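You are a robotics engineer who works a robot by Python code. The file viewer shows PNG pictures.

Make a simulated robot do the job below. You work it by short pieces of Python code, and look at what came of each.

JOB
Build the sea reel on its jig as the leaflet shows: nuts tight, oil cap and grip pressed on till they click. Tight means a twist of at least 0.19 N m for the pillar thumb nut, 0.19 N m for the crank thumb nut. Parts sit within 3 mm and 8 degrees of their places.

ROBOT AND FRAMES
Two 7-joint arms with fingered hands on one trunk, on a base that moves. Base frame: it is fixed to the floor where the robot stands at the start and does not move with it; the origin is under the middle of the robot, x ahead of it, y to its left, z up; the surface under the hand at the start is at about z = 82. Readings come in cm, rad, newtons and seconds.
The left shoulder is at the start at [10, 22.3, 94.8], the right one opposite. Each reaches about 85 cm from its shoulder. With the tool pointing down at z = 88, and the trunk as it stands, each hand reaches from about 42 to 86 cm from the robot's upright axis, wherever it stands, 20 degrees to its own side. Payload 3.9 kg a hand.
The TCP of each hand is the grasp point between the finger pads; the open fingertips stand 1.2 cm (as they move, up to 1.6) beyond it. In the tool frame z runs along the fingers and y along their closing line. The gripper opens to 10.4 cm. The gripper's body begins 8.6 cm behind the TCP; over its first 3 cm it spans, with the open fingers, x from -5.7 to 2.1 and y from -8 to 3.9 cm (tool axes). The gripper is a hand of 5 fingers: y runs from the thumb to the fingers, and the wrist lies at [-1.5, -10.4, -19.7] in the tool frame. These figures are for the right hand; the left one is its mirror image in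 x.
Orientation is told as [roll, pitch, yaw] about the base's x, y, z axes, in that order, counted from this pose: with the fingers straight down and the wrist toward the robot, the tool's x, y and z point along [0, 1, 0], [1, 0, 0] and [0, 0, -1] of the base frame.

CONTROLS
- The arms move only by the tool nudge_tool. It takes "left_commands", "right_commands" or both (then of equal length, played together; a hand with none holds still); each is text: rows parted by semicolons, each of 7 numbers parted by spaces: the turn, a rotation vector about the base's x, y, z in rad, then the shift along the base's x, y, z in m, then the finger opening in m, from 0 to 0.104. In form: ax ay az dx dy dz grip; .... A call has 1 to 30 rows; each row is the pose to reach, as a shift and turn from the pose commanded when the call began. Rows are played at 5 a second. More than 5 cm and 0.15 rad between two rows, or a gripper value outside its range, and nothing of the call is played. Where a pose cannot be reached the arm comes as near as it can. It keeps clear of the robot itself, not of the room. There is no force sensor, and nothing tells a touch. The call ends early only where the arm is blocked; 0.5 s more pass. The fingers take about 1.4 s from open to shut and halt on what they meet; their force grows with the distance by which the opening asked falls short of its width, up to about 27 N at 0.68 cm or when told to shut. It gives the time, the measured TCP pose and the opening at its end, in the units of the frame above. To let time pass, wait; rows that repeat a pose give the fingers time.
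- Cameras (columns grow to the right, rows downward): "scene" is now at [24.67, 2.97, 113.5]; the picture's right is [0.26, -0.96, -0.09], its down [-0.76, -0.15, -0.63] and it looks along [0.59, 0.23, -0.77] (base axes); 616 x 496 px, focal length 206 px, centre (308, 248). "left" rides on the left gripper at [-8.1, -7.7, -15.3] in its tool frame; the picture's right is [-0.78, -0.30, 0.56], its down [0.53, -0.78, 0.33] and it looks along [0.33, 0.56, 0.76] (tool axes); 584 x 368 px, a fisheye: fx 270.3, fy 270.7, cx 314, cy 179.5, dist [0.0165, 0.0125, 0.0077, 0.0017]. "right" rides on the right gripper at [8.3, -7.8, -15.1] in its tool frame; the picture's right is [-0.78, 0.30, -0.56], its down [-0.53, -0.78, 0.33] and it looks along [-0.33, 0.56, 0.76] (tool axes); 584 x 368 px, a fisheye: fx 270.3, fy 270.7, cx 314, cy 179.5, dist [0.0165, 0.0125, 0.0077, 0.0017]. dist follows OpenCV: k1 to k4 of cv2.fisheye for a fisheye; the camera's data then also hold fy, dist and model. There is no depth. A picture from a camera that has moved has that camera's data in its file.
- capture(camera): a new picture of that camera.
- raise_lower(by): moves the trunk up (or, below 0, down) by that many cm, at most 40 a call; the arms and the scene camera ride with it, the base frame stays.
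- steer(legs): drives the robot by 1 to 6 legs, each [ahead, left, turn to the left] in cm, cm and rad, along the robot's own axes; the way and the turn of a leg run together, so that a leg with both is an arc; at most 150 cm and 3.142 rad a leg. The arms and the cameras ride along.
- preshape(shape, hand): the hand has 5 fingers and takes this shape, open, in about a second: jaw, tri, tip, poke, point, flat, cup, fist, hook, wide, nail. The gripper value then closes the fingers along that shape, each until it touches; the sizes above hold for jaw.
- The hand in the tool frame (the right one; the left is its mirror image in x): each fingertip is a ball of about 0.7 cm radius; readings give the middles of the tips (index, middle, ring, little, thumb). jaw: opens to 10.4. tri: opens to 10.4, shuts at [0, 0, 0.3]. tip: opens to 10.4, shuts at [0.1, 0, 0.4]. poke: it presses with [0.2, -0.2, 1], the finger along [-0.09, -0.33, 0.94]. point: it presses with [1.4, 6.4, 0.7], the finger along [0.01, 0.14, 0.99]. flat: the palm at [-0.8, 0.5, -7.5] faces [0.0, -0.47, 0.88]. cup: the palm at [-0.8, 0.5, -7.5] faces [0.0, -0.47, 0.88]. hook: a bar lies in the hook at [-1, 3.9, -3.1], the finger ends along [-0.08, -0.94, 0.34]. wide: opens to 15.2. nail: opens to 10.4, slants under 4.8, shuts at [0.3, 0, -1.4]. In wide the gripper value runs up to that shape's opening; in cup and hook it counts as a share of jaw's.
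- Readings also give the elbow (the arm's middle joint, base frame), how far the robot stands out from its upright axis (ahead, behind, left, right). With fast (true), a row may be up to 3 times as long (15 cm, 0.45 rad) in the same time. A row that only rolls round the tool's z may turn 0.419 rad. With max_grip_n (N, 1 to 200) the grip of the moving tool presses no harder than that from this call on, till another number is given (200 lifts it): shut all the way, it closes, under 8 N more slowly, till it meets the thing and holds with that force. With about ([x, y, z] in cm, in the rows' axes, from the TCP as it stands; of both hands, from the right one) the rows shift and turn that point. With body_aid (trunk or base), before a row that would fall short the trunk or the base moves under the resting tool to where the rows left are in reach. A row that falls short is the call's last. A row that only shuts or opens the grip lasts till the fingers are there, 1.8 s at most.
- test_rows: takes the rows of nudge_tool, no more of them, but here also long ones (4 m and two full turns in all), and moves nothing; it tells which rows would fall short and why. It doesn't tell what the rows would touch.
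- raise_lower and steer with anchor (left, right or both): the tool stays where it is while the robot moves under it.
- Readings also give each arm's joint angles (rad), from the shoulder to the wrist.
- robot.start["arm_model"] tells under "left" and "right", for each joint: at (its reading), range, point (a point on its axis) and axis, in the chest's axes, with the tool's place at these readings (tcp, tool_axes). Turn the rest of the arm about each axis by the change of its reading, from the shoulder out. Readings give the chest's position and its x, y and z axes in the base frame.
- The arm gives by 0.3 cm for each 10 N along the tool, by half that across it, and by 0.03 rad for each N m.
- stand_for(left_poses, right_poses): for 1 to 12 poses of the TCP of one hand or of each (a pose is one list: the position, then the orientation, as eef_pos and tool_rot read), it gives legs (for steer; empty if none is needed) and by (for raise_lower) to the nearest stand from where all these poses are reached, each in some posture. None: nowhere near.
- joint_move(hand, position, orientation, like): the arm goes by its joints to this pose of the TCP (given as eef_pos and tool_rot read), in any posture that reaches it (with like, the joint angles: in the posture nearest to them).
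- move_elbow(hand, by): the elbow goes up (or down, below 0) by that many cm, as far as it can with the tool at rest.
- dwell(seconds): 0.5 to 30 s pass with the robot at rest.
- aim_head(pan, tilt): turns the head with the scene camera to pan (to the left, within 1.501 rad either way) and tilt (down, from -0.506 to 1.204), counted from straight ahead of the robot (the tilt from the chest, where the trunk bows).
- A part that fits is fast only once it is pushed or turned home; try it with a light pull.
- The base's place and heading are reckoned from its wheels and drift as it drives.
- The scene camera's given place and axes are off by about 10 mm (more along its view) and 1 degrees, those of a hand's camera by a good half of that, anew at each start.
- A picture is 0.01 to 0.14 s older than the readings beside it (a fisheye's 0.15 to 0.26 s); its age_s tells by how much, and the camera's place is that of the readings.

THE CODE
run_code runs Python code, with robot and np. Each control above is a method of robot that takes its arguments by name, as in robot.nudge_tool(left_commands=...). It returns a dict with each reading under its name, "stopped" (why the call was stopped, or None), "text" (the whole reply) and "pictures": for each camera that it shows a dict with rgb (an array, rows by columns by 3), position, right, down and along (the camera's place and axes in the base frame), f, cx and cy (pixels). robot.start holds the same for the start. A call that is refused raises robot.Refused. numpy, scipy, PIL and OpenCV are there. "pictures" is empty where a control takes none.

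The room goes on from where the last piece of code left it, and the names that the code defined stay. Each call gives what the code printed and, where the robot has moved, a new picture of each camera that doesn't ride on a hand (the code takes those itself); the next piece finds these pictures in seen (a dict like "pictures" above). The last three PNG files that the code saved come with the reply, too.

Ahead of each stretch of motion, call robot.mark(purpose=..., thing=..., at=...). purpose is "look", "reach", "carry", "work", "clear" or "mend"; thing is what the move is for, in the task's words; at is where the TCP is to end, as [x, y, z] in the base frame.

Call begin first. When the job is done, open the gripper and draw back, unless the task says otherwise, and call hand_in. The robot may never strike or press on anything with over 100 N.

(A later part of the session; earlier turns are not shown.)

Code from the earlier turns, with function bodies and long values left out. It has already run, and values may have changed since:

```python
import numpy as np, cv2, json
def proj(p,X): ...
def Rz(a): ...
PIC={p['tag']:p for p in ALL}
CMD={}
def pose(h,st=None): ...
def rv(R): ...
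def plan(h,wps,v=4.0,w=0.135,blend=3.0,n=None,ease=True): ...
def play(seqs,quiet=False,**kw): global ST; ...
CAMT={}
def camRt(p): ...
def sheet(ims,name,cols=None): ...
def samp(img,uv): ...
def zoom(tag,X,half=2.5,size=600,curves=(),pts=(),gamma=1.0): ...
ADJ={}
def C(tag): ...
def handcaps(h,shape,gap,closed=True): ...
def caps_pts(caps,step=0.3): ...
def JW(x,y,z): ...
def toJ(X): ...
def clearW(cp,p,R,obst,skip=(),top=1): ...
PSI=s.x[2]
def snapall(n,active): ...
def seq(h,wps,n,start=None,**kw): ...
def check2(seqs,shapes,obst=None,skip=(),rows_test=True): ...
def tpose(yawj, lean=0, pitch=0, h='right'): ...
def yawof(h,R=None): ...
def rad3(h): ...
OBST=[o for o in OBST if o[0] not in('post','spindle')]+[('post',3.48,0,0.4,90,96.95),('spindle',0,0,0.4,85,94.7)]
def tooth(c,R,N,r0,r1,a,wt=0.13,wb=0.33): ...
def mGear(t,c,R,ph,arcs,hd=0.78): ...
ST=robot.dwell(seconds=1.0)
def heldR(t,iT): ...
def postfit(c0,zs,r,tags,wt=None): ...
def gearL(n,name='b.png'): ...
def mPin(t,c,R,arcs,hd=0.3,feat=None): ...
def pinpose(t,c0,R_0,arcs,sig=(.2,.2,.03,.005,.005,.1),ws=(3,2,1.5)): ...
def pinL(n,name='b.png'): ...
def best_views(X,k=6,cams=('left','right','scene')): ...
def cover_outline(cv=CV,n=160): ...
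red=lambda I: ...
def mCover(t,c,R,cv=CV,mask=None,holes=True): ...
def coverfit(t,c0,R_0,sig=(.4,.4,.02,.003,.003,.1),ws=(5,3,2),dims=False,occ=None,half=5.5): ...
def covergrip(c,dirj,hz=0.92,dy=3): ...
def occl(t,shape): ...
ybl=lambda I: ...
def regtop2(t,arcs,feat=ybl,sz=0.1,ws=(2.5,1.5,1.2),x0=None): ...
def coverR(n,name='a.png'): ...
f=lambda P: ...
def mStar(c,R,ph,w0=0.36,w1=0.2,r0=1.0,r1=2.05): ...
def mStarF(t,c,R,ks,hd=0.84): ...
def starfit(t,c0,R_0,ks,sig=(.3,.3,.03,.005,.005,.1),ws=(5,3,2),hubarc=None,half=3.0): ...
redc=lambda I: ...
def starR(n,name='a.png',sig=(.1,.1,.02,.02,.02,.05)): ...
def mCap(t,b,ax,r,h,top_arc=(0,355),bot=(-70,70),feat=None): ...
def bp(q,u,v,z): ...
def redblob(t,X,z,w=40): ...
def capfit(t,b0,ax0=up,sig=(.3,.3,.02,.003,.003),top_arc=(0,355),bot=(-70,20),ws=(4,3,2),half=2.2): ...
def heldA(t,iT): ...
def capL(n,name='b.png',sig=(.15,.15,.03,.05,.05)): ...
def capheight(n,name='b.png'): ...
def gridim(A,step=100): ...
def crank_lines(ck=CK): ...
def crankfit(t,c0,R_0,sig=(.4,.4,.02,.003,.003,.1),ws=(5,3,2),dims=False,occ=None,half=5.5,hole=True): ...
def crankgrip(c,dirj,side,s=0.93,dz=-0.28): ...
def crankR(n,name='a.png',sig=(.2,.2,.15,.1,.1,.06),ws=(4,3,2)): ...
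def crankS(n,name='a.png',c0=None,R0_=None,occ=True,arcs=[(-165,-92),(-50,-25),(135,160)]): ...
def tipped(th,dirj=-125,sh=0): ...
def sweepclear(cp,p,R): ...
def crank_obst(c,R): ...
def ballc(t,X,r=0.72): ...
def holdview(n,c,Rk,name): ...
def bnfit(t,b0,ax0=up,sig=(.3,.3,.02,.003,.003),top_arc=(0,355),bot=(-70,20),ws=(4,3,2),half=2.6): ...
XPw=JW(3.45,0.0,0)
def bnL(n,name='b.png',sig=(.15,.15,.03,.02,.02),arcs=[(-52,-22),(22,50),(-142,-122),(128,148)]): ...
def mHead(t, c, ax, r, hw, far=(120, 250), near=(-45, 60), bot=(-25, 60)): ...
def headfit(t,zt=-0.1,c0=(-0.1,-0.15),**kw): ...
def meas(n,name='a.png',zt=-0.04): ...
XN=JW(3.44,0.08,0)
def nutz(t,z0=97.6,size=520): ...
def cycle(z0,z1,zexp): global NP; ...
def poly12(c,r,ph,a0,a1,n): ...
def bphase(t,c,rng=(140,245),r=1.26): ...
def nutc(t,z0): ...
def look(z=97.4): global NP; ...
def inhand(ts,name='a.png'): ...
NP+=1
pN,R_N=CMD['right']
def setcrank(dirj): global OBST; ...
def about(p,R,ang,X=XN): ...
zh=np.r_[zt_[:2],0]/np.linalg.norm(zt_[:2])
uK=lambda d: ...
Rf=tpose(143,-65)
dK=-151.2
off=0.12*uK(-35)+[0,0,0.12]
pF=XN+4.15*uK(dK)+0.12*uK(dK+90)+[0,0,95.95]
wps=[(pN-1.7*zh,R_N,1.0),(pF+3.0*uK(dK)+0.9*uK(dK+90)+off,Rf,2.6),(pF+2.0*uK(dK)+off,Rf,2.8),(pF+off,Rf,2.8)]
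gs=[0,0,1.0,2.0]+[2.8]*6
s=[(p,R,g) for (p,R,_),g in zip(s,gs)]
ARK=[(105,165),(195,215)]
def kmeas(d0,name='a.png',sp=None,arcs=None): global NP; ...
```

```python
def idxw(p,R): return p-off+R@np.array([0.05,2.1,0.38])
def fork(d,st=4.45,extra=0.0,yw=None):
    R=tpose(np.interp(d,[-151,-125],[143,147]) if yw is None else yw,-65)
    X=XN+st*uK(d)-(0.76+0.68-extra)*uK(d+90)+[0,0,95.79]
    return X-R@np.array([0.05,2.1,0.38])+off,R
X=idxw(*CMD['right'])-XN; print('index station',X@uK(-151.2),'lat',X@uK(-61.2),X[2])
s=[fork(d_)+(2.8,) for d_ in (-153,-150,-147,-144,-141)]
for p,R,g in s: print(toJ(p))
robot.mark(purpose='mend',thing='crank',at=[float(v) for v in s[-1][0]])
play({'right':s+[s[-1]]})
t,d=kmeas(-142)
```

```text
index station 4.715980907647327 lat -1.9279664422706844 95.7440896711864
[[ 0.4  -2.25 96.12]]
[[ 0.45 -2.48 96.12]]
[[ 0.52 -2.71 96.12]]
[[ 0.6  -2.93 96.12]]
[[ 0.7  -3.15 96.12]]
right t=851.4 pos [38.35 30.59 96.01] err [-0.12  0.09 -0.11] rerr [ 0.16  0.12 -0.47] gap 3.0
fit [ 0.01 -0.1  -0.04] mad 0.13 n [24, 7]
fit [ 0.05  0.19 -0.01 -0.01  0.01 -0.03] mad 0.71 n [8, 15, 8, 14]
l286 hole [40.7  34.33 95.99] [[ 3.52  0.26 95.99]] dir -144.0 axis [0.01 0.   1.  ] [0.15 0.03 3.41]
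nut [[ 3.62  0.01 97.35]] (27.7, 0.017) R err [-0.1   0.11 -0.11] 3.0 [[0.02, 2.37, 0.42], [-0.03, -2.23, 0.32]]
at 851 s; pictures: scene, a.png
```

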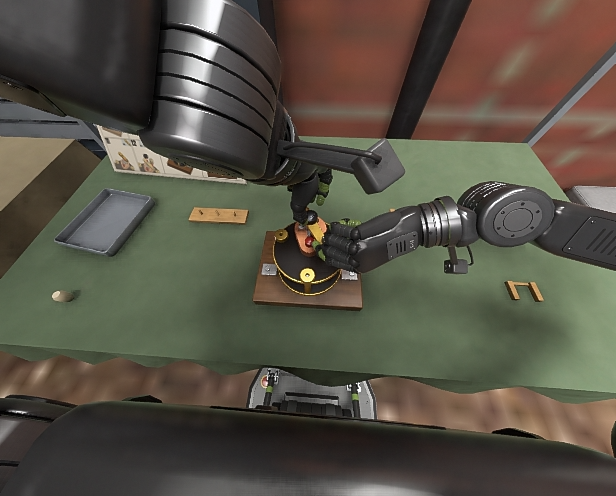

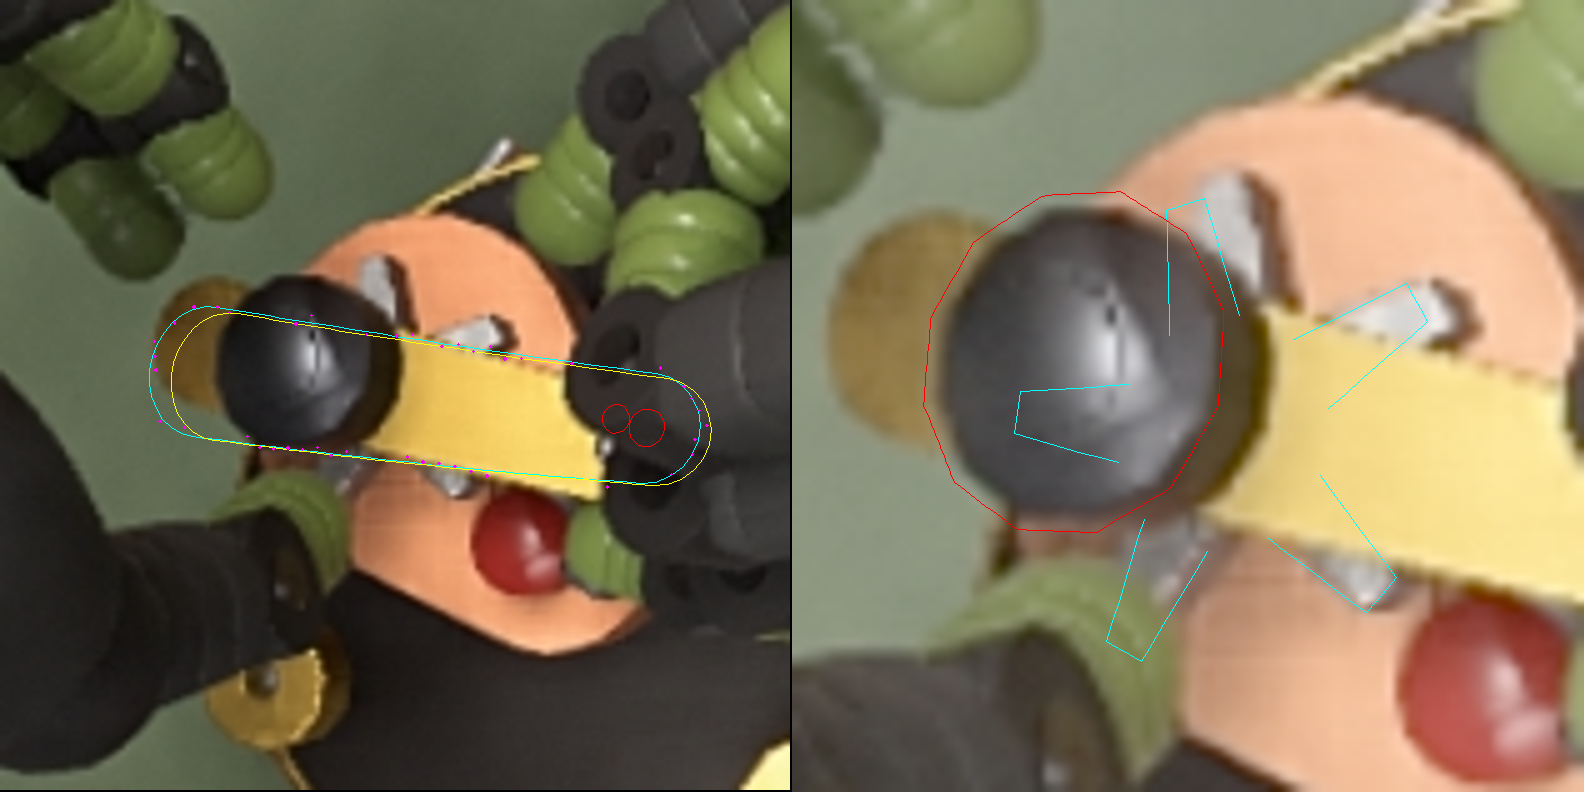

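```python
def rotfit(ta,tb,z,mask,c=None,rng=np.arange(-8,14.1,0.25),half=5.5,s_=30,show=False):
    # turn (deg, anticlockwise) of a flat part at height z between two pictures of a resting camera
    c=np.r_[(XN if c is None else c)[:2],z]; qa=C(ta); qb=dict(qa); qb['rgb']=PIC[tb]['rgb']
    g=np.linspace(-half,half,int(2*half*s_)); Xg,Yg=np.meshgrid(g,g); r=np.hypot(Xg,Yg); a=np.degrees(np.arctan2(Yg,Xg)-PSI); m=mask(r,a); P=np.c_[Xg[m],Yg[m],0*Xg[m]]
    A=samp(qa['rgb'],proj(qa,c+P)[None])[0].astype(float); A=(A-A.mean(0))/A.std(0); e=[]
    for d_ in rng:
        B=samp(qb['rgb'],proj(qb,c+P@Rz(np.radians(d_)).T)[None])[0].astype(float); B=(B-B.mean(0))/B.std(0); e.append(np.mean((A-B)**2))
    e=np.array(e); return rng[e.argmin()],round(e.min(),3),round(float(np.median(e)),3)
ad=lambda a,b:np.abs((a-b+180)%360-180)
cN=JW(3.63,0.05,0)
print('crank',rotfit('l285','l286',96.0,lambda r,a:((r>1.7)&(r<3.3)&(ad(a,-151)<35))|((r>2.9)&(r<3.7)&(ad(a,29)<25)),c=cN))
print('star',rotfit('l285','l286',94.53,lambda r,a:(r>1.7)&(r<2.4)&((ad(a,-41)<14)|(ad(a,-113)<10)),c=cN))
print('nut',rotfit('l285','l286',97.35,lambda r,a:(r>1.1)&(r<1.4)&(ad(a,25)<90),c=cN,s_=60))
sheet([zoom(t,XPw+[0,0,96],4.2,900,gamma=0.7) for t in ('l285','l286')],'a.png')
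print(ST['text'])
```

```text
crank (np.float64(1.75), np.float64(0.085), 0.515)
star (np.float64(0.75), np.float64(0.417), 1.141)
nut (np.float64(2.0), np.float64(0.359), 0.47)
time_s: 851.4
left_eef_pos: [40.59, 34.31, 99.42]
left_tool_rot: [0.003, 0.002, -0.186]
left_finger_gap: 3.49
left_shape: tri
left_fingertips: [[-0.89, 2.37, 0.39], [0.81, 2.34, 0.43], [2.52, -0.73, -5.49], [3.61, -0.77, -6.15], [0.04, -2.51, 0.26]]
left_joint angles: [2.958, 0.302, -2.278, 2.295, 1.737, -0.641, 1.443]
left_elbow: [16.4, 58.43, 135.92]
right_eef_pos: [38.35, 30.59, 96.01]
right_tool_rot: [-1.136, -0.003, 2.678]
right_finger_gap: 3.0
right_shape: tip
right_fingertips: [[0.02, 2.37, 0.42], [-0.94, -0.34, -4.81], [-2.42, -0.68, -5.64], [-3.67, -0.8, -6.21], [-0.03, -2.23, 0.32]]
right_joint angles: [1.585, 1.037, -1.445, 2.381, 2.159, -0.496, -1.97]
right_elbow: [35.88, -19.5, 103.86]
right joints allow a turn about the tool's z of: [1.047, -1.571]
trunk travel left (down, up): [-18.7, 20.4]
robot x, y, heading: [5.07, 25.83, 0.162]
stands out: [43.3, 42.0, 38.1, 56.0]
chest position: [6.01, 25.81, 106.89]
chest axes: [[0.9756, 0.16, -0.1502], [-0.1619, 0.9868, 0.0], [0.1482, 0.0243, 0.9887]]
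head pan, tilt: [0.051, 0.901]
at 851 s; pictures: a.png
```

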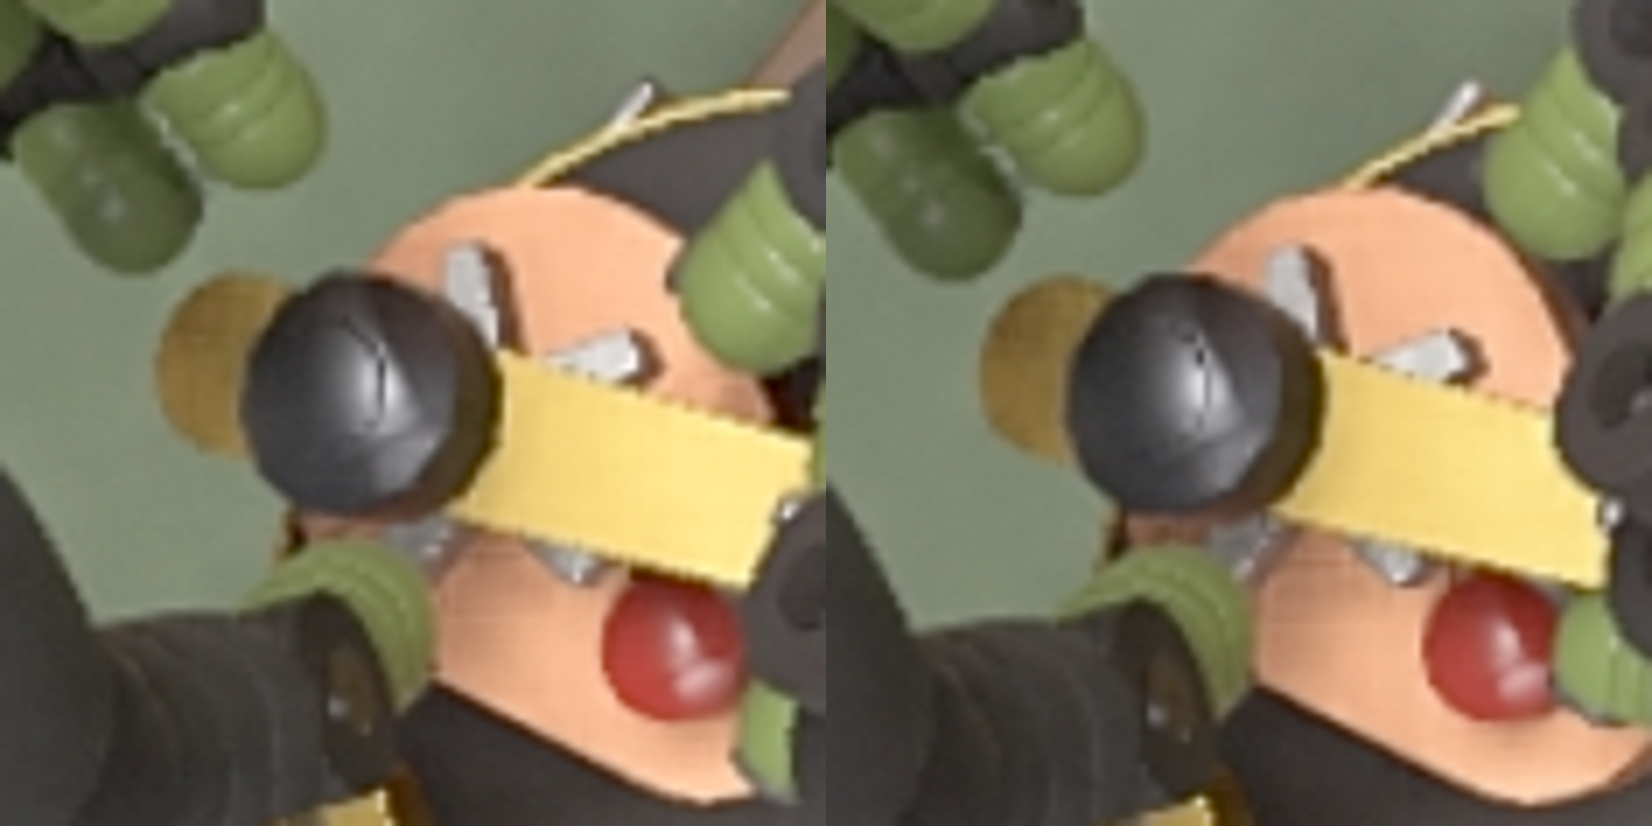

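```python
s=[fork(d_)+(2.8,) for d_ in (-139.5,-138,-137)]
robot.mark(purpose='mend',thing='crank',at=[float(v) for v in s[-1][0]])
play({'right':s+[s[-1]]},max_grip_n=25)
def kstep(ref='l285',rng=np.arange(-4,32.1,0.25)):
    global NP
    snapall(NP,'left'); n=NP; NP+=1; t='l%d'%n
    print('crank',rotfit(ref,t,96.0,lambda r,a:((r>1.7)&(r<2.6)&(ad(a,-151)<35))|((r>2.9)&(r<3.7)&(ad(a,29)<25)),c=cN,rng=rng))
    print('star',rotfit(ref,t,94.53,lambda r,a:(r>1.7)&(r<2.4)&((ad(a,-41)<14)),c=cN,rng=rng))
    ADJ[t]=ADJ[ref]; c=nutc(t,97.35); print('nut',toJ(c),bphase(t,c),'R err',np.round(Rz(-PSI)@(pose('right')[0]-CMD['right'][0]),2),ST['right_finger_gap'],np.array(ST['right_fingertips'])[[0,4]].tolist())
    sheet([zoom(t_,XPw+[0,0,96],4.6,800,gamma=0.7) for t_ in (ref,t)],'a.png'); return t
t=kstep()
```

```text
right t=852.8 pos [38.31 30.62 96.15] err [-0.35  0.38  0.03] rerr [ 0.18  0.17 -0.52] gap 2.74
crank (np.float64(17.0), np.float64(0.288), 0.407)
star (np.float64(4.5), np.float64(0.211), 2.054)
nut [[ 3.61 -0.09 97.35]] (5.2, 0.025) R err [-0.28  0.43  0.03] 2.74 [[-0.08, 1.87, 0.39], [-0.03, -2.23, 0.32]]
at 853 s; pictures: scene, a.png
```

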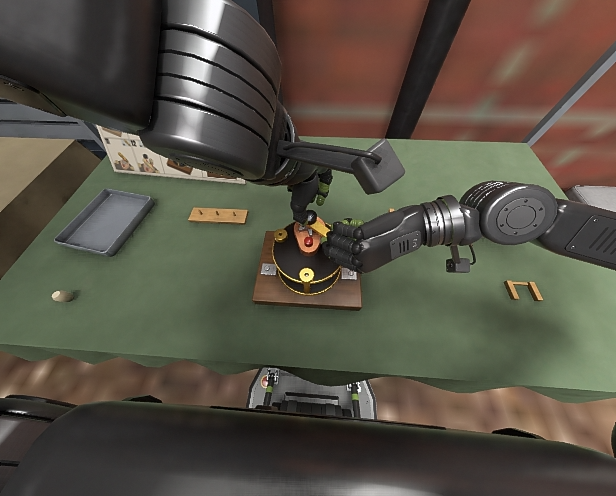

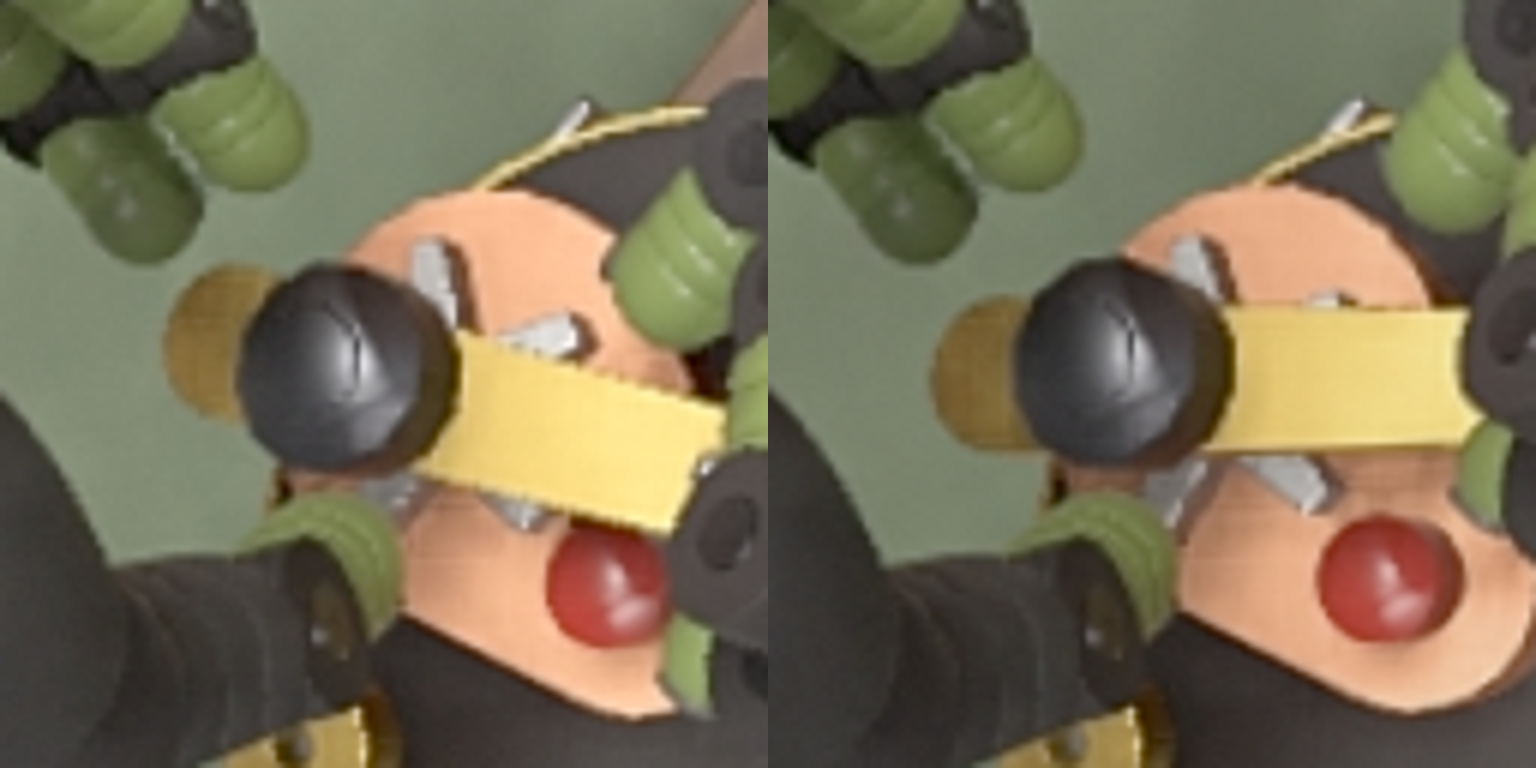

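```python
print(NP,ST['time_s'])
t=kstep()
for tg in ['r286','r287','r%d'%(NP-1),'l286','l287',t]:
    Rc,tc=camRt(PIC[tg]); h=PIC[tg]['cam']; R2=Rc@CAMT[h][1].T; p2=tc-R2@CAMT[h][0]; cm=PIC[tg]['cmd'][h]
    print(tg,np.round(Rz(-PSI)@(p2-cm[0]),2),np.round(np.degrees(rv(R2@cm[1].T)),2))
ADJ.pop(t,None); regtop2(t,ARK,feat=redc,ws=(6,3,1.5))
ck,Rk,iT_,im1=crankfit(t,JW(3.63,0.07,96.0),Rz(PSI+np.radians(-135)),sig=(.1,.1,.05,.02,.02,.1),ws=(5,3,2,1.5),occ=occl(t,'tri'),half=6,hole=False)
sheet([im1,zoom('s%d'%(NP-1),XPw+[0,0,95],8,800,gamma=0.7),zoom('r%d'%(NP-1),pose('right')[0],6,800,gamma=0.6)],'b.png')
```

```text
288 852.8
crank (np.float64(21.25), np.float64(0.26), 0.483)
star (np.float64(11.25), np.float64(0.383), 2.11)
nut [[ 3.64 -0.   97.35]] (6.4, 0.016) R err [-0.28  0.43  0.03] 2.74 [[-0.08, 1.87, 0.39], [-0.03, -2.23, 0.32]]
r286 [-0.23  0.27 -0.17] [ 0.15  0.22 -0.2 ]
r287 [-0.37  0.15 -0.15] [ 0.18  0.22 -0.23]
r288 [-0.16  0.09 -0.18] [ 0.25  0.25 -0.5 ]
l286 [ 0.03 -0.02  0.14] [0.19 0.14 0.06]
l287 [-0.08 -0.18  0.18] [ 0.33  0.08 -0.06]
l288 [-0.04 -0.16  0.17] [ 0.31  0.11 -0.05]
fit [ 0.01 -0.13 -0.04] mad 0.12 n [24, 8]
fit [ 0.05  0.06 -0.03 -0.01  0.01  0.04] mad 0.39 n [16, 23, 6, 17]
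l288 hole [40.88 34.22 95.97] [[ 3.69  0.12 95.97]] dir -132.7 axis [0.01 0.01 1.  ] [0.18 0.26 3.43]
at 853 s; pictures: a.png
```

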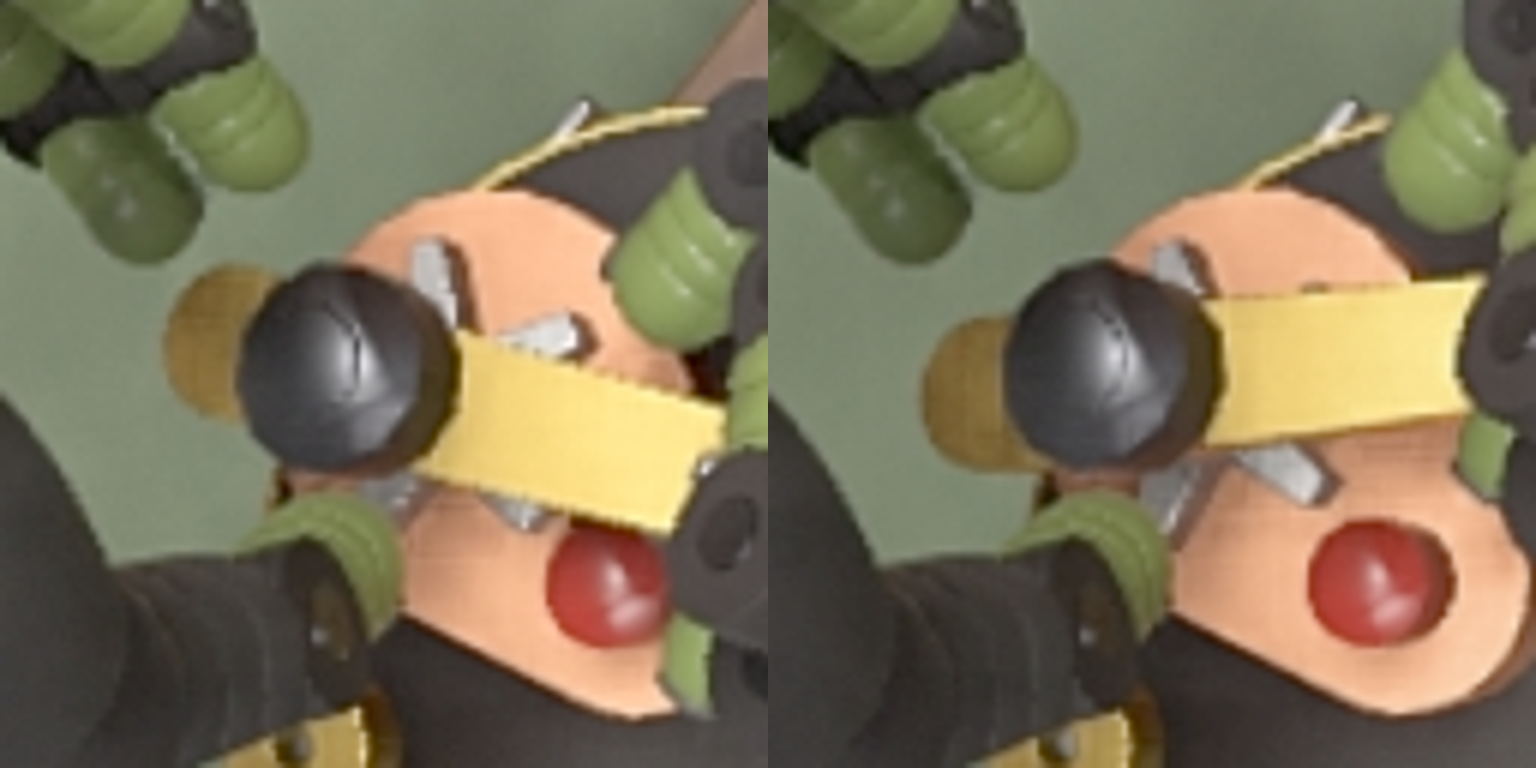

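View /workdir/runs/start0/b.png

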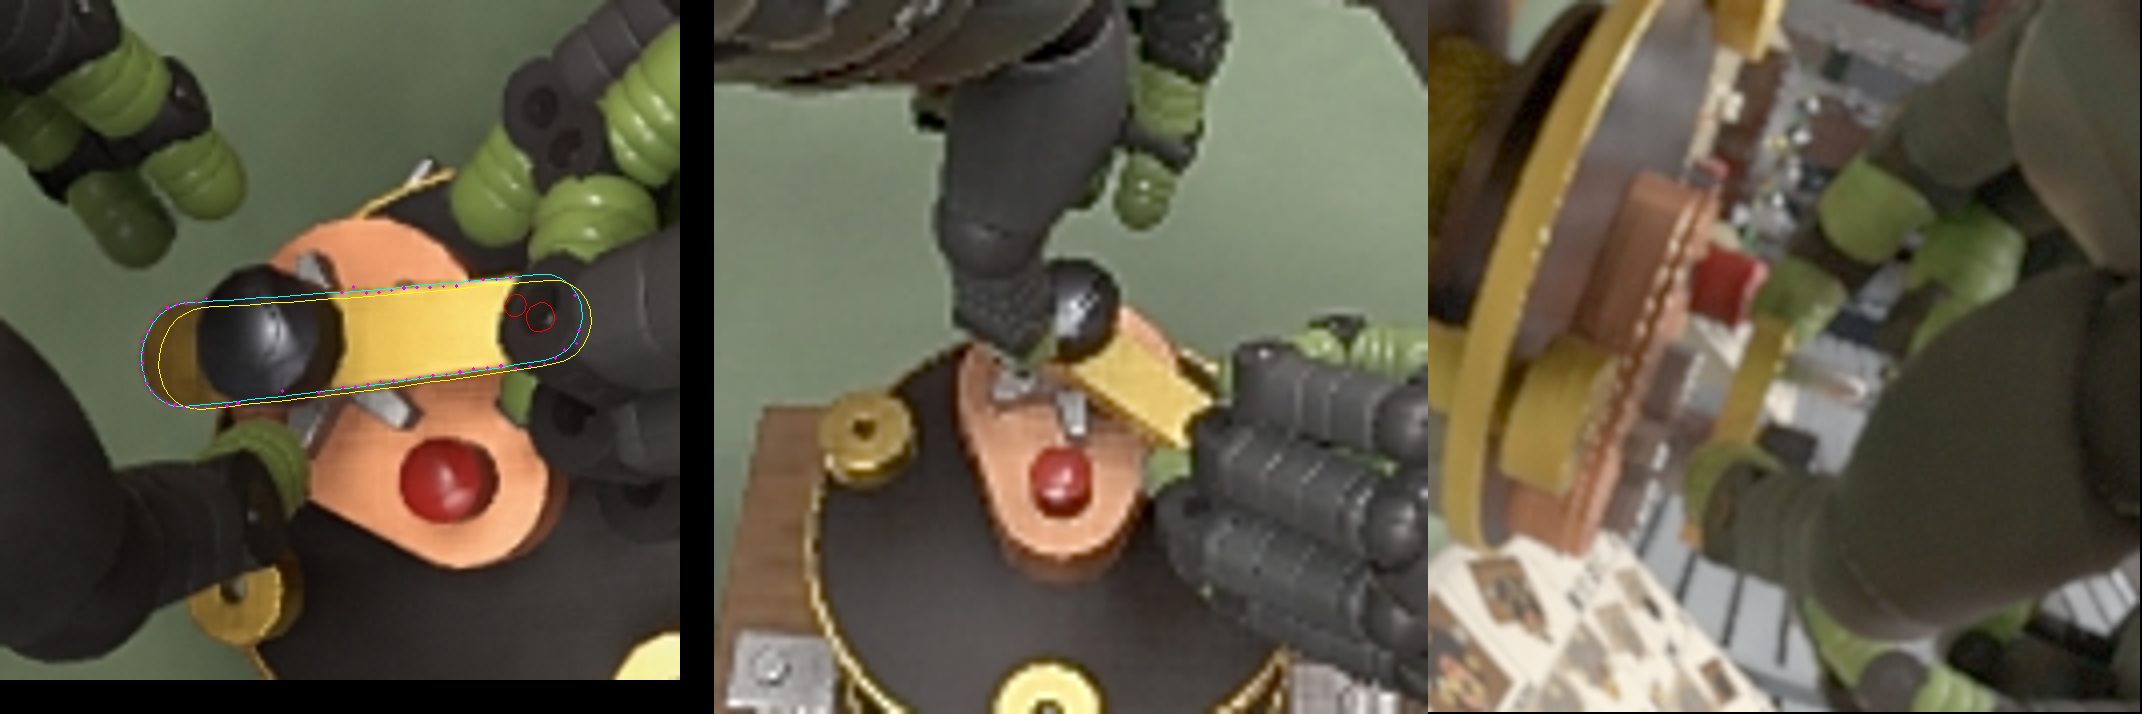

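```python
s=[fork(d_)+(2.8,) for d_ in (-134.5,-132,-129.5,-127,-125,-123.5,-122.5)]
check2({'right':s},{'left':('tri',3.4,False),'right':('tip',2.8,False)},skip=('crank','kpin'))
robot.mark(purpose='mend',thing='crank',at=[float(v) for v in s[-1][0]])
play({'right':s+[s[-1]]})
t=kstep(rng=np.arange(4,40.1,0.25))
```

```text
7 rows {'left': (99,), 'right': (0.9, 'cap', 'itip', 0), 'both': (3.2, 0)}
every row is in reach
right t=855.2 pos [39.38 29.51 96.09] err [-0.1   0.09 -0.03] rerr [ 0.05  0.04 -0.07] gap 2.76
crank (np.float64(26.0), np.float64(0.222), 0.476)
star (np.float64(13.25), np.float64(0.601), 1.75)
nut [[ 3.55 -0.14 97.35]] (10.7, 0.016) R err [-0.08  0.11 -0.03] 2.76 [[0.02, 2.23, 0.4], [-0.03, -2.23, 0.32]]
at 855 s; pictures: scene, a.png
```

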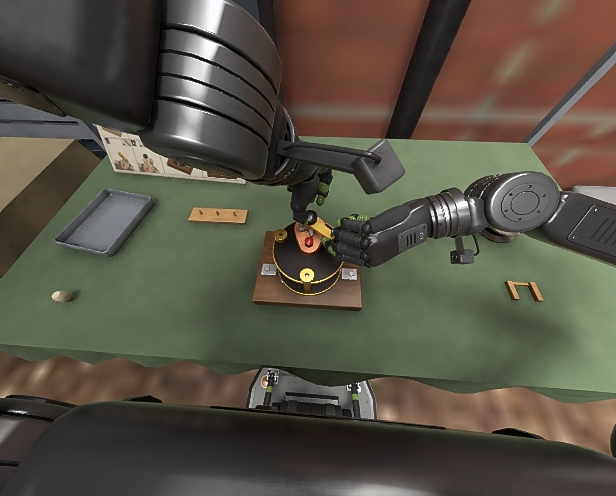

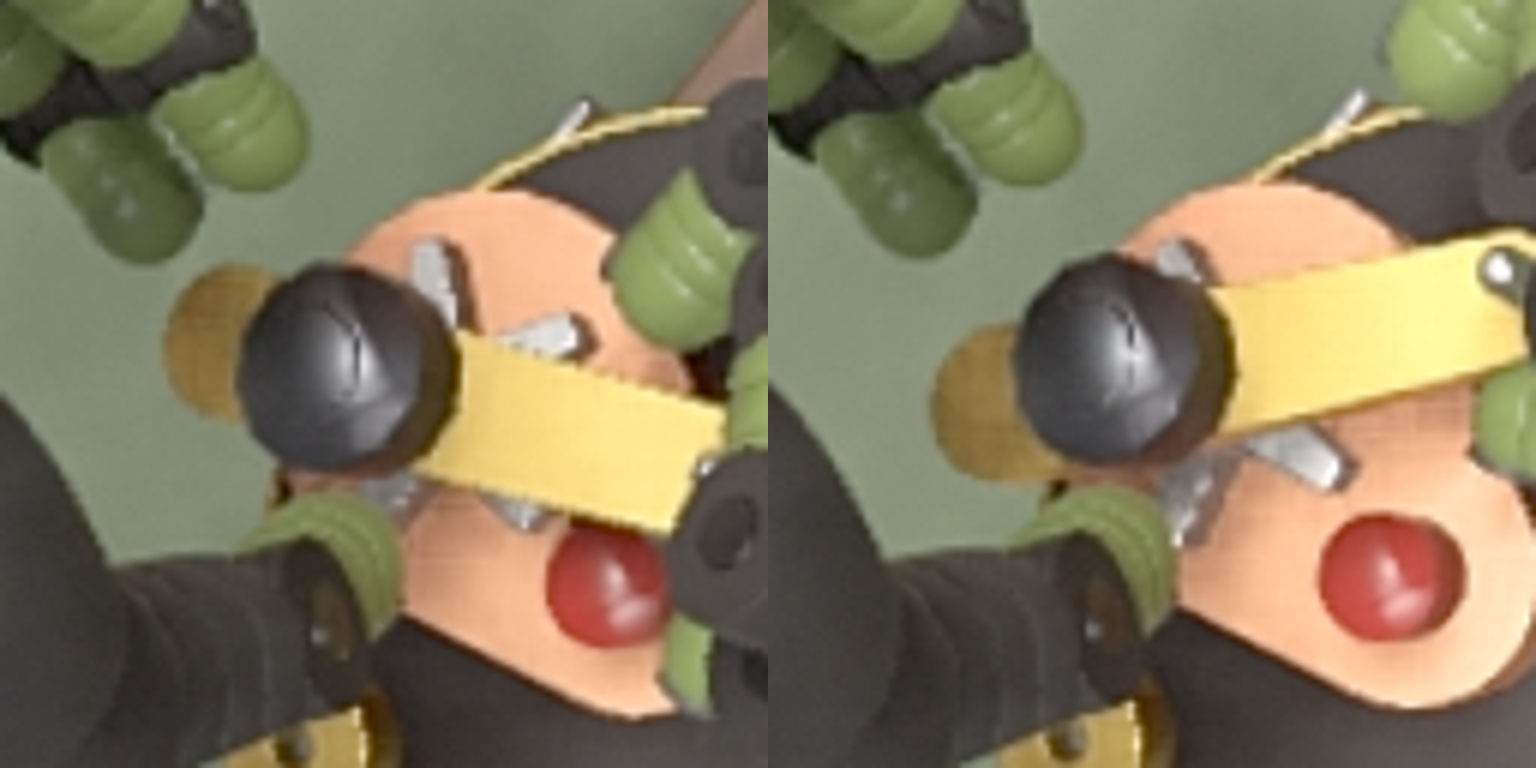

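```python
sr=[fork(d_)+(2.8,) for d_ in (-121.5,-120.2,-119,-118,-117.5)]
pK=JW(3.44,0.21,97.25)
sl=seq('left',[(pK,tpose(-20,h='left'),3.4)],5,v=0.8)
setcrank(-122)
check2({'right':sr,'left':sl},{'left':('tri',3.4,False),'right':('tip',2.8,False)},skip=('kpin',))
robot.mark(purpose='mend',thing='crank and crank thumb nut',at=[float(v) for v in pK])
play({'right':sr+[sr[-1]],'left':sl+[sl[-1]]})
def kall(d0,sp0,name='a.png',z=97.35,arcs=None):
    global NP
    snapall(NP,'left'); n=NP; NP+=1; t='l%d'%n
    regtop2(t,arcs or ARK,feat=redc,ws=(6,3,1.5))
    ck,Rk,iT_,im1=crankfit(t,JW(3.58,0.07,96.0),Rz(PSI+np.radians(d0)),sig=(.12,.12,.05,.02,.02,.1),ws=(4,3,2,1.5),occ=occl(t,'tri'),half=6,hole=False)
    c=nutc(t,z); ph=bphase(t,c); cs=np.r_[c[:2],94.53]
    print('nut',toJ(c),ph,'yaw %.1f'%yawof('left',PIC[t]['tool'][1]),'L',rad3('left'),ST['left_finger_gap'],np.array(ST['left_fingertips'])[[0,1,4]].tolist())
    print('R err',np.round(Rz(-PSI)@(pose('right')[0]-CMD['right'][0]),2),ST['right_finger_gap'],np.array(ST['right_fingertips'])[[0,4]].tolist())
    sheet([im1,zoom(t,XPw+[0,0,95.5],3.4,800,curves=[(x,'cyan') for x in mStar(cs,Rz(PSI+np.radians(sp0)),0,r1=2.15)]+[(poly12(c,1.4,ph[0],0,360,145),'red')],gamma=0.6)],name)
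    return t
t=kall(-121,-21)
```

```text
5 rows {'left': (0.43, 'bnut', 'ttip', 3), 'right': (-0.5, 'crank', 'itip', 4), 'both': (3.0, 4)}
every row is in reach
right t=857.6 pos [39.57 29.41 96.18] err [-0.23  0.24  0.06] rerr [ 0.01 -0.06  0.1 ] gap 2.74
left t=857.6 pos [40.68 34.05 97.32] err [ 0.05 -0.21  0.07] rerr [ 0.19  0.08 -0.03] gap 3.49
fit [ 0.02  0.01 -0.03] mad 0.07 n [15, 8]
fit [ 0.08  0.03  0.   -0.    0.   -0.07] mad 0.33 n [8, 20, 7, 19]
l290 hole [40.87 34.18 96.  ] [[ 3.66  0.09 96.  ]] dir -125.3 axis [0. 0. 1.] [0.08 0.15 1.27]
nut [[ 3.63 -0.01 97.35]] (15.0, 0.019) yaw -20.0 L (array([-0.08, -0.  ]), 2.51) 3.49 [[-0.89, 2.37, 0.39], [0.81, 2.34, 0.43], [0.04, -2.51, 0.26]]
R err [-0.19  0.28  0.06] 2.74 [[0.0, 2.09, 0.37], [-0.03, -2.23, 0.32]]
at 858 s; pictures: scene, a.png
```

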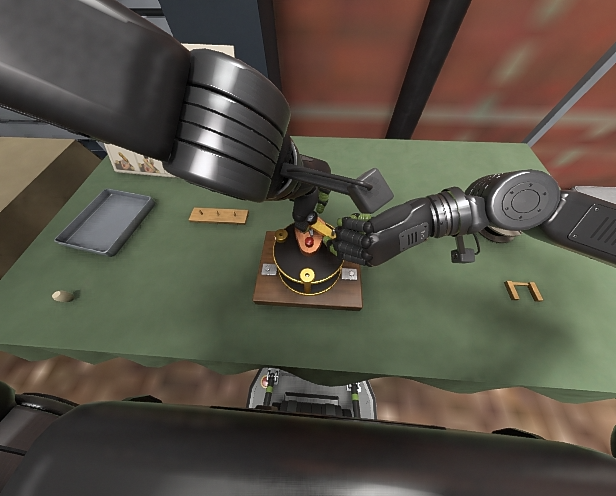

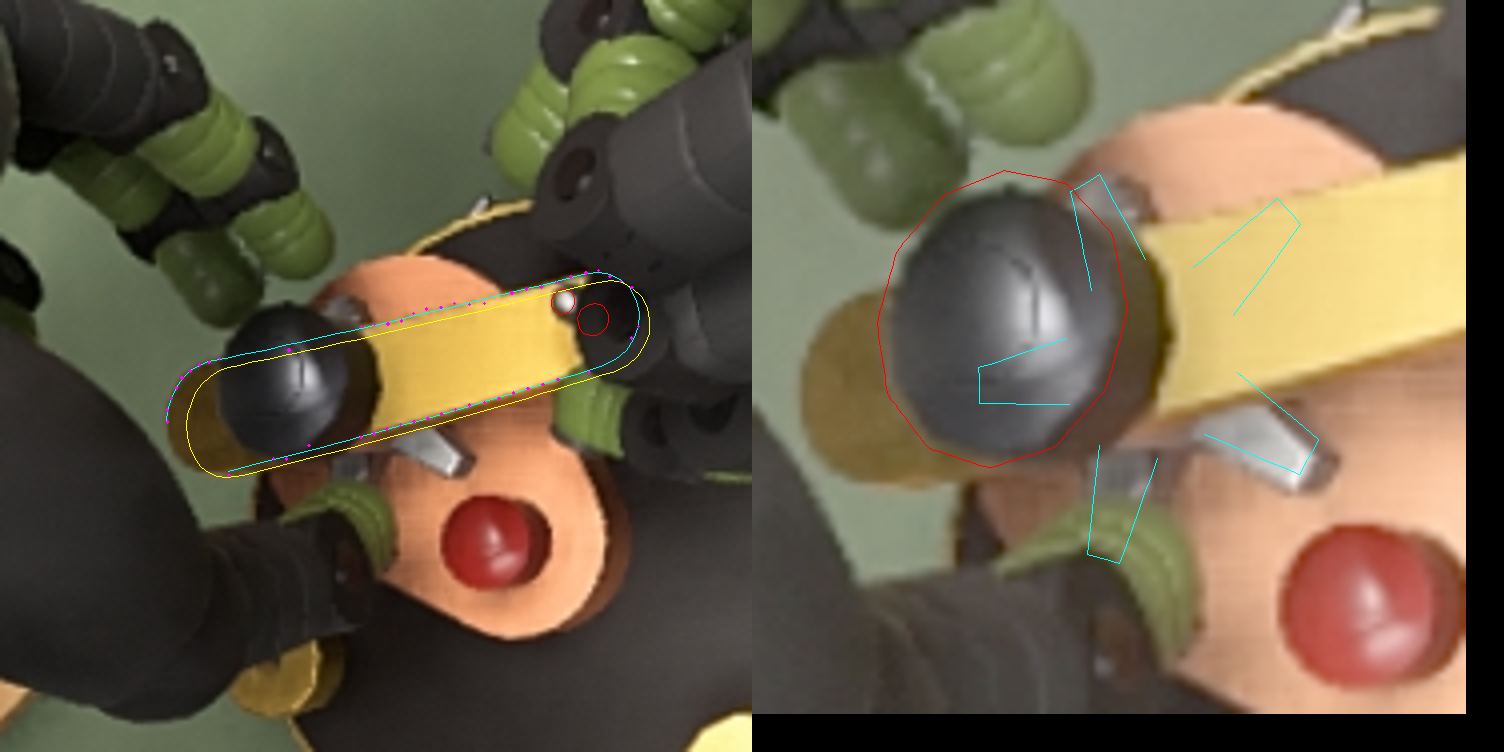

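```python
t=kall(-123,-21)
def camerr(tg):
    Rc,tc=camRt(PIC[tg]); h=PIC[tg]['cam']; R2=Rc@CAMT[h][1].T; p2=tc-R2@CAMT[h][0]; cm=PIC[tg]['cmd'][h]
    print(tg,np.round(Rz(-PSI)@(p2-cm[0]),2),np.round(np.degrees(rv(R2@cm[1].T)),2))
for tg in ['r285','r289','r290','r%d'%(NP-1)]: camerr(tg)
```

```text
fit [ 0.02  0.01 -0.03] mad 0.07 n [15, 8]
fit [ 0.08  0.03  0.   -0.01  0.   -0.04] mad 0.33 n [8, 20, 7, 20]
l291 hole [40.87 34.18 96.  ] [[ 3.67  0.09 96.  ]] dir -125.4 axis [0.   0.01 1.  ] [0.08 0.15 1.27]
nut [[ 3.63 -0.01 97.35]] (16.2, 0.015) yaw -20.0 L (array([-0.08, -0.  ]), 2.51) 3.49 [[-0.89, 2.37, 0.39], [0.81, 2.34, 0.43], [0.04, -2.51, 0.26]]
R err [-0.19  0.28  0.06] 2.74 [[0.0, 2.09, 0.37], [-0.03, -2.23, 0.32]]
r285 [-0.07  0.12 -0.2 ] [0.13 0.04 0.26]
r289 [-0.28  0.22 -0.15] [ 0.07  0.09 -0.01]
r290 [-0.29  0.4  -0.15] [-0.01  0.14  0.25]
r291 [-0.29  0.4  -0.15] [-0.01  0.14  0.25]
at 858 s; pictures: a.png
```

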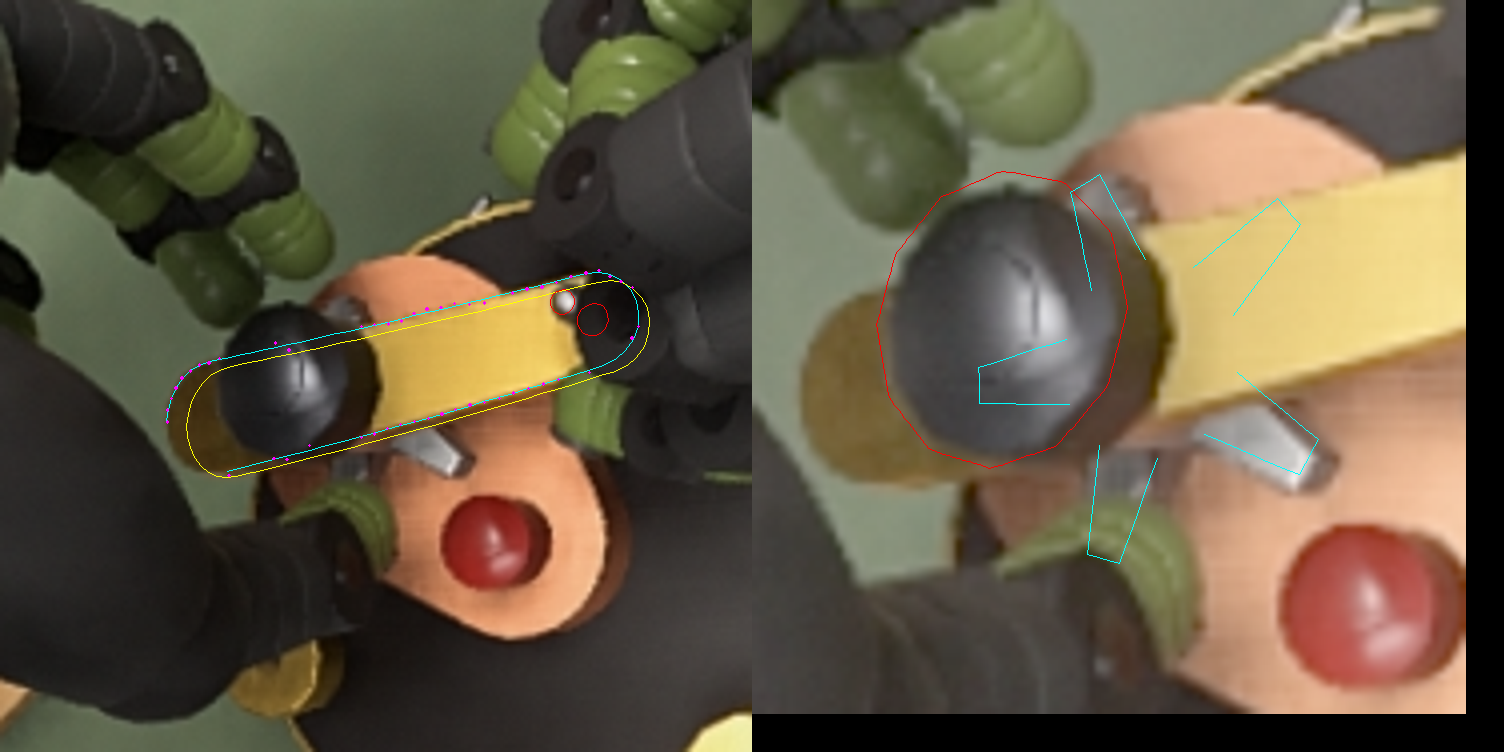

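View /workdir/runs/start0/a.png

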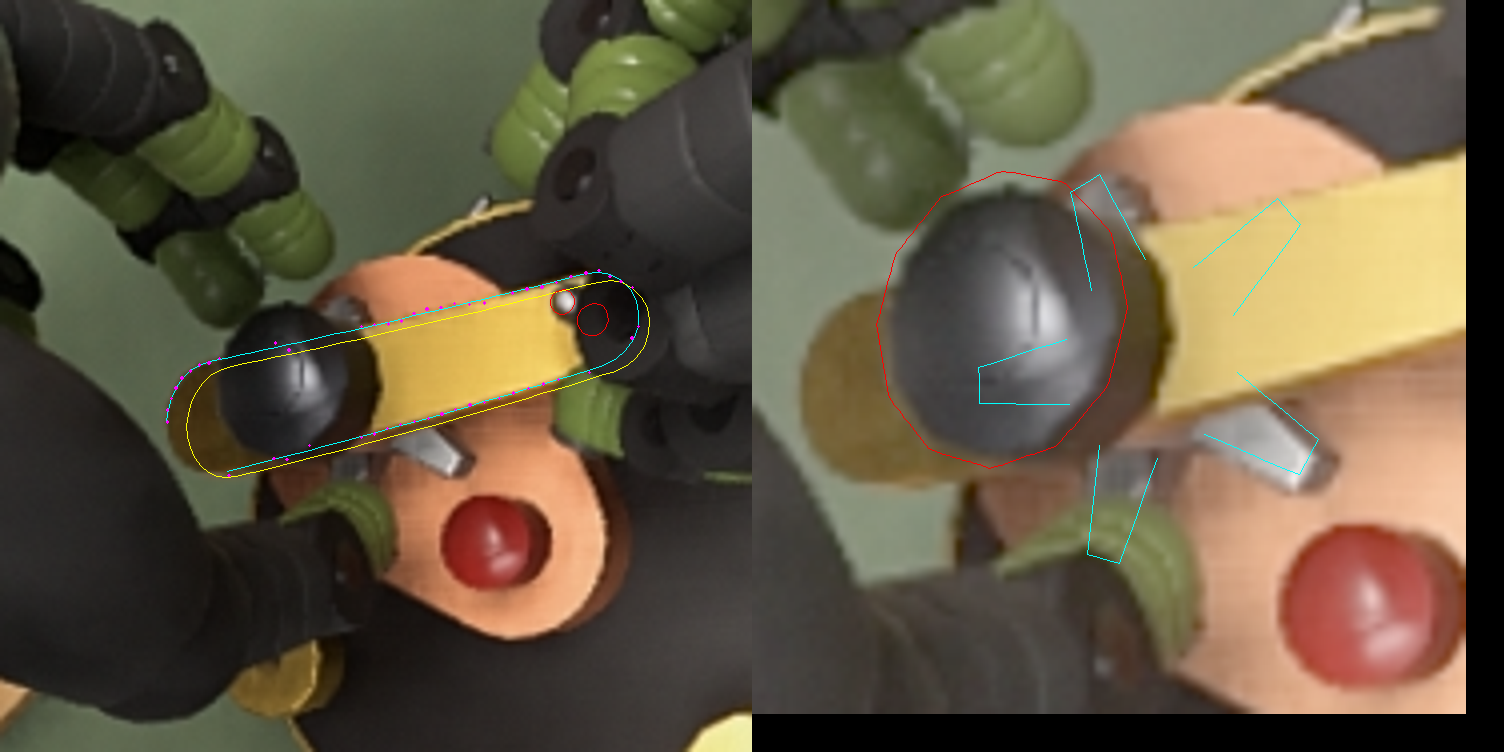

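```python
pK=JW(3.47,0.21,97.25)
robot.mark(purpose='work',thing='crank thumb nut',at=[float(v) for v in pK])
Rl=tpose(-20,h='left')
play({'left':[(pK,Rl,2.4),(pK,Rl,1.6),(pK,Rl,1.6),(pK,Rl,1.6)]},max_grip_n=20)
t0=kall(-125,-24,'b.png')
r=rad3('left')[1]; e=pose('left')[0]-CMD['left'][0]
if r>1.6 and abs(e[2])<0.3:
    play({'left':[(pK,tpose(y,h='left'),1.6) for y in (-23,-27,-31,-34,-34)]})
    t=kall(-125,-24,arcs=[(95,160),(195,215)])
    camerr('r%d'%(NP-1)); camerr(t0); camerr(t)
```

```text
left t=859.6 pos [40.64 34.03 97.27] err [-0.02 -0.24  0.02] rerr [ 0.19  0.08 -0.03] gap 2.17
fit [ 0.03  0.01 -0.05] mad 0.11 n [16, 8]
fit [ 0.06 -0.02  0.01  0.   -0.    0.09] mad 0.19 n [6, 15, 5, 17]
l292 hole [40.84 34.13 96.01] [[ 3.63  0.04 96.01]] dir -119.8 axis [-0. -0.  1.] [0.06 0.16 1.2 ]
nut [[ 3.6  -0.   97.35]] (18.8, 0.032) yaw -20.0 L (array([0.1 , 0.05]), 1.78) 2.17 [[-0.82, 1.58, 0.3], [1.0, 1.59, 0.27], [0.0, -1.73, 0.15]]
R err [-0.1   0.03 -0.08] 2.79 [[0.0, 2.05, 0.38], [-0.03, -2.23, 0.32]]
left t=861.1 pos [40.79 34.25 97.32] err [ 0.13 -0.02  0.07] rerr [ 0.11 -0.3   0.1 ] gap 2.01
fit [-0.04 -0.   -0.03] mad 0.16 n [26, 8]
fit [0.04 0.03 0.   0.01 0.01 0.08] mad 0.24 n [4, 18, 5, 21]
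l293 hole [40.83 34.18 96.  ] [[ 3.62  0.1  96.  ]] dir -120.3 axis [ 0.01 -0.01  1.  ] [-0.07  0.08  1.2 ]
nut [[ 3.6  -0.02 97.35]] (16.4, 0.027) yaw -33.9 L (array([-0.07,  0.08]), 1.76) 2.01 [[-0.8, 1.68, 0.31], [0.93, 1.53, 0.3], [-0.28, -1.66, 0.22]]
R err [-0.14  0.12 -0.04] 2.66 [[-0.09, 2.13, 0.4], [-0.03, -2.23, 0.32]]
r293 [-0.21  0.28 -0.13] [0.04 0.09 0.07]
l292 [-0.03 -0.1  -0.01] [ 0.33  0.18 -0.03]
l293 [ 0.17  0.02 -0.1 ] [ 0.32 -0.14  0.08]
at 861 s; pictures: scene, b.png, a.png
```

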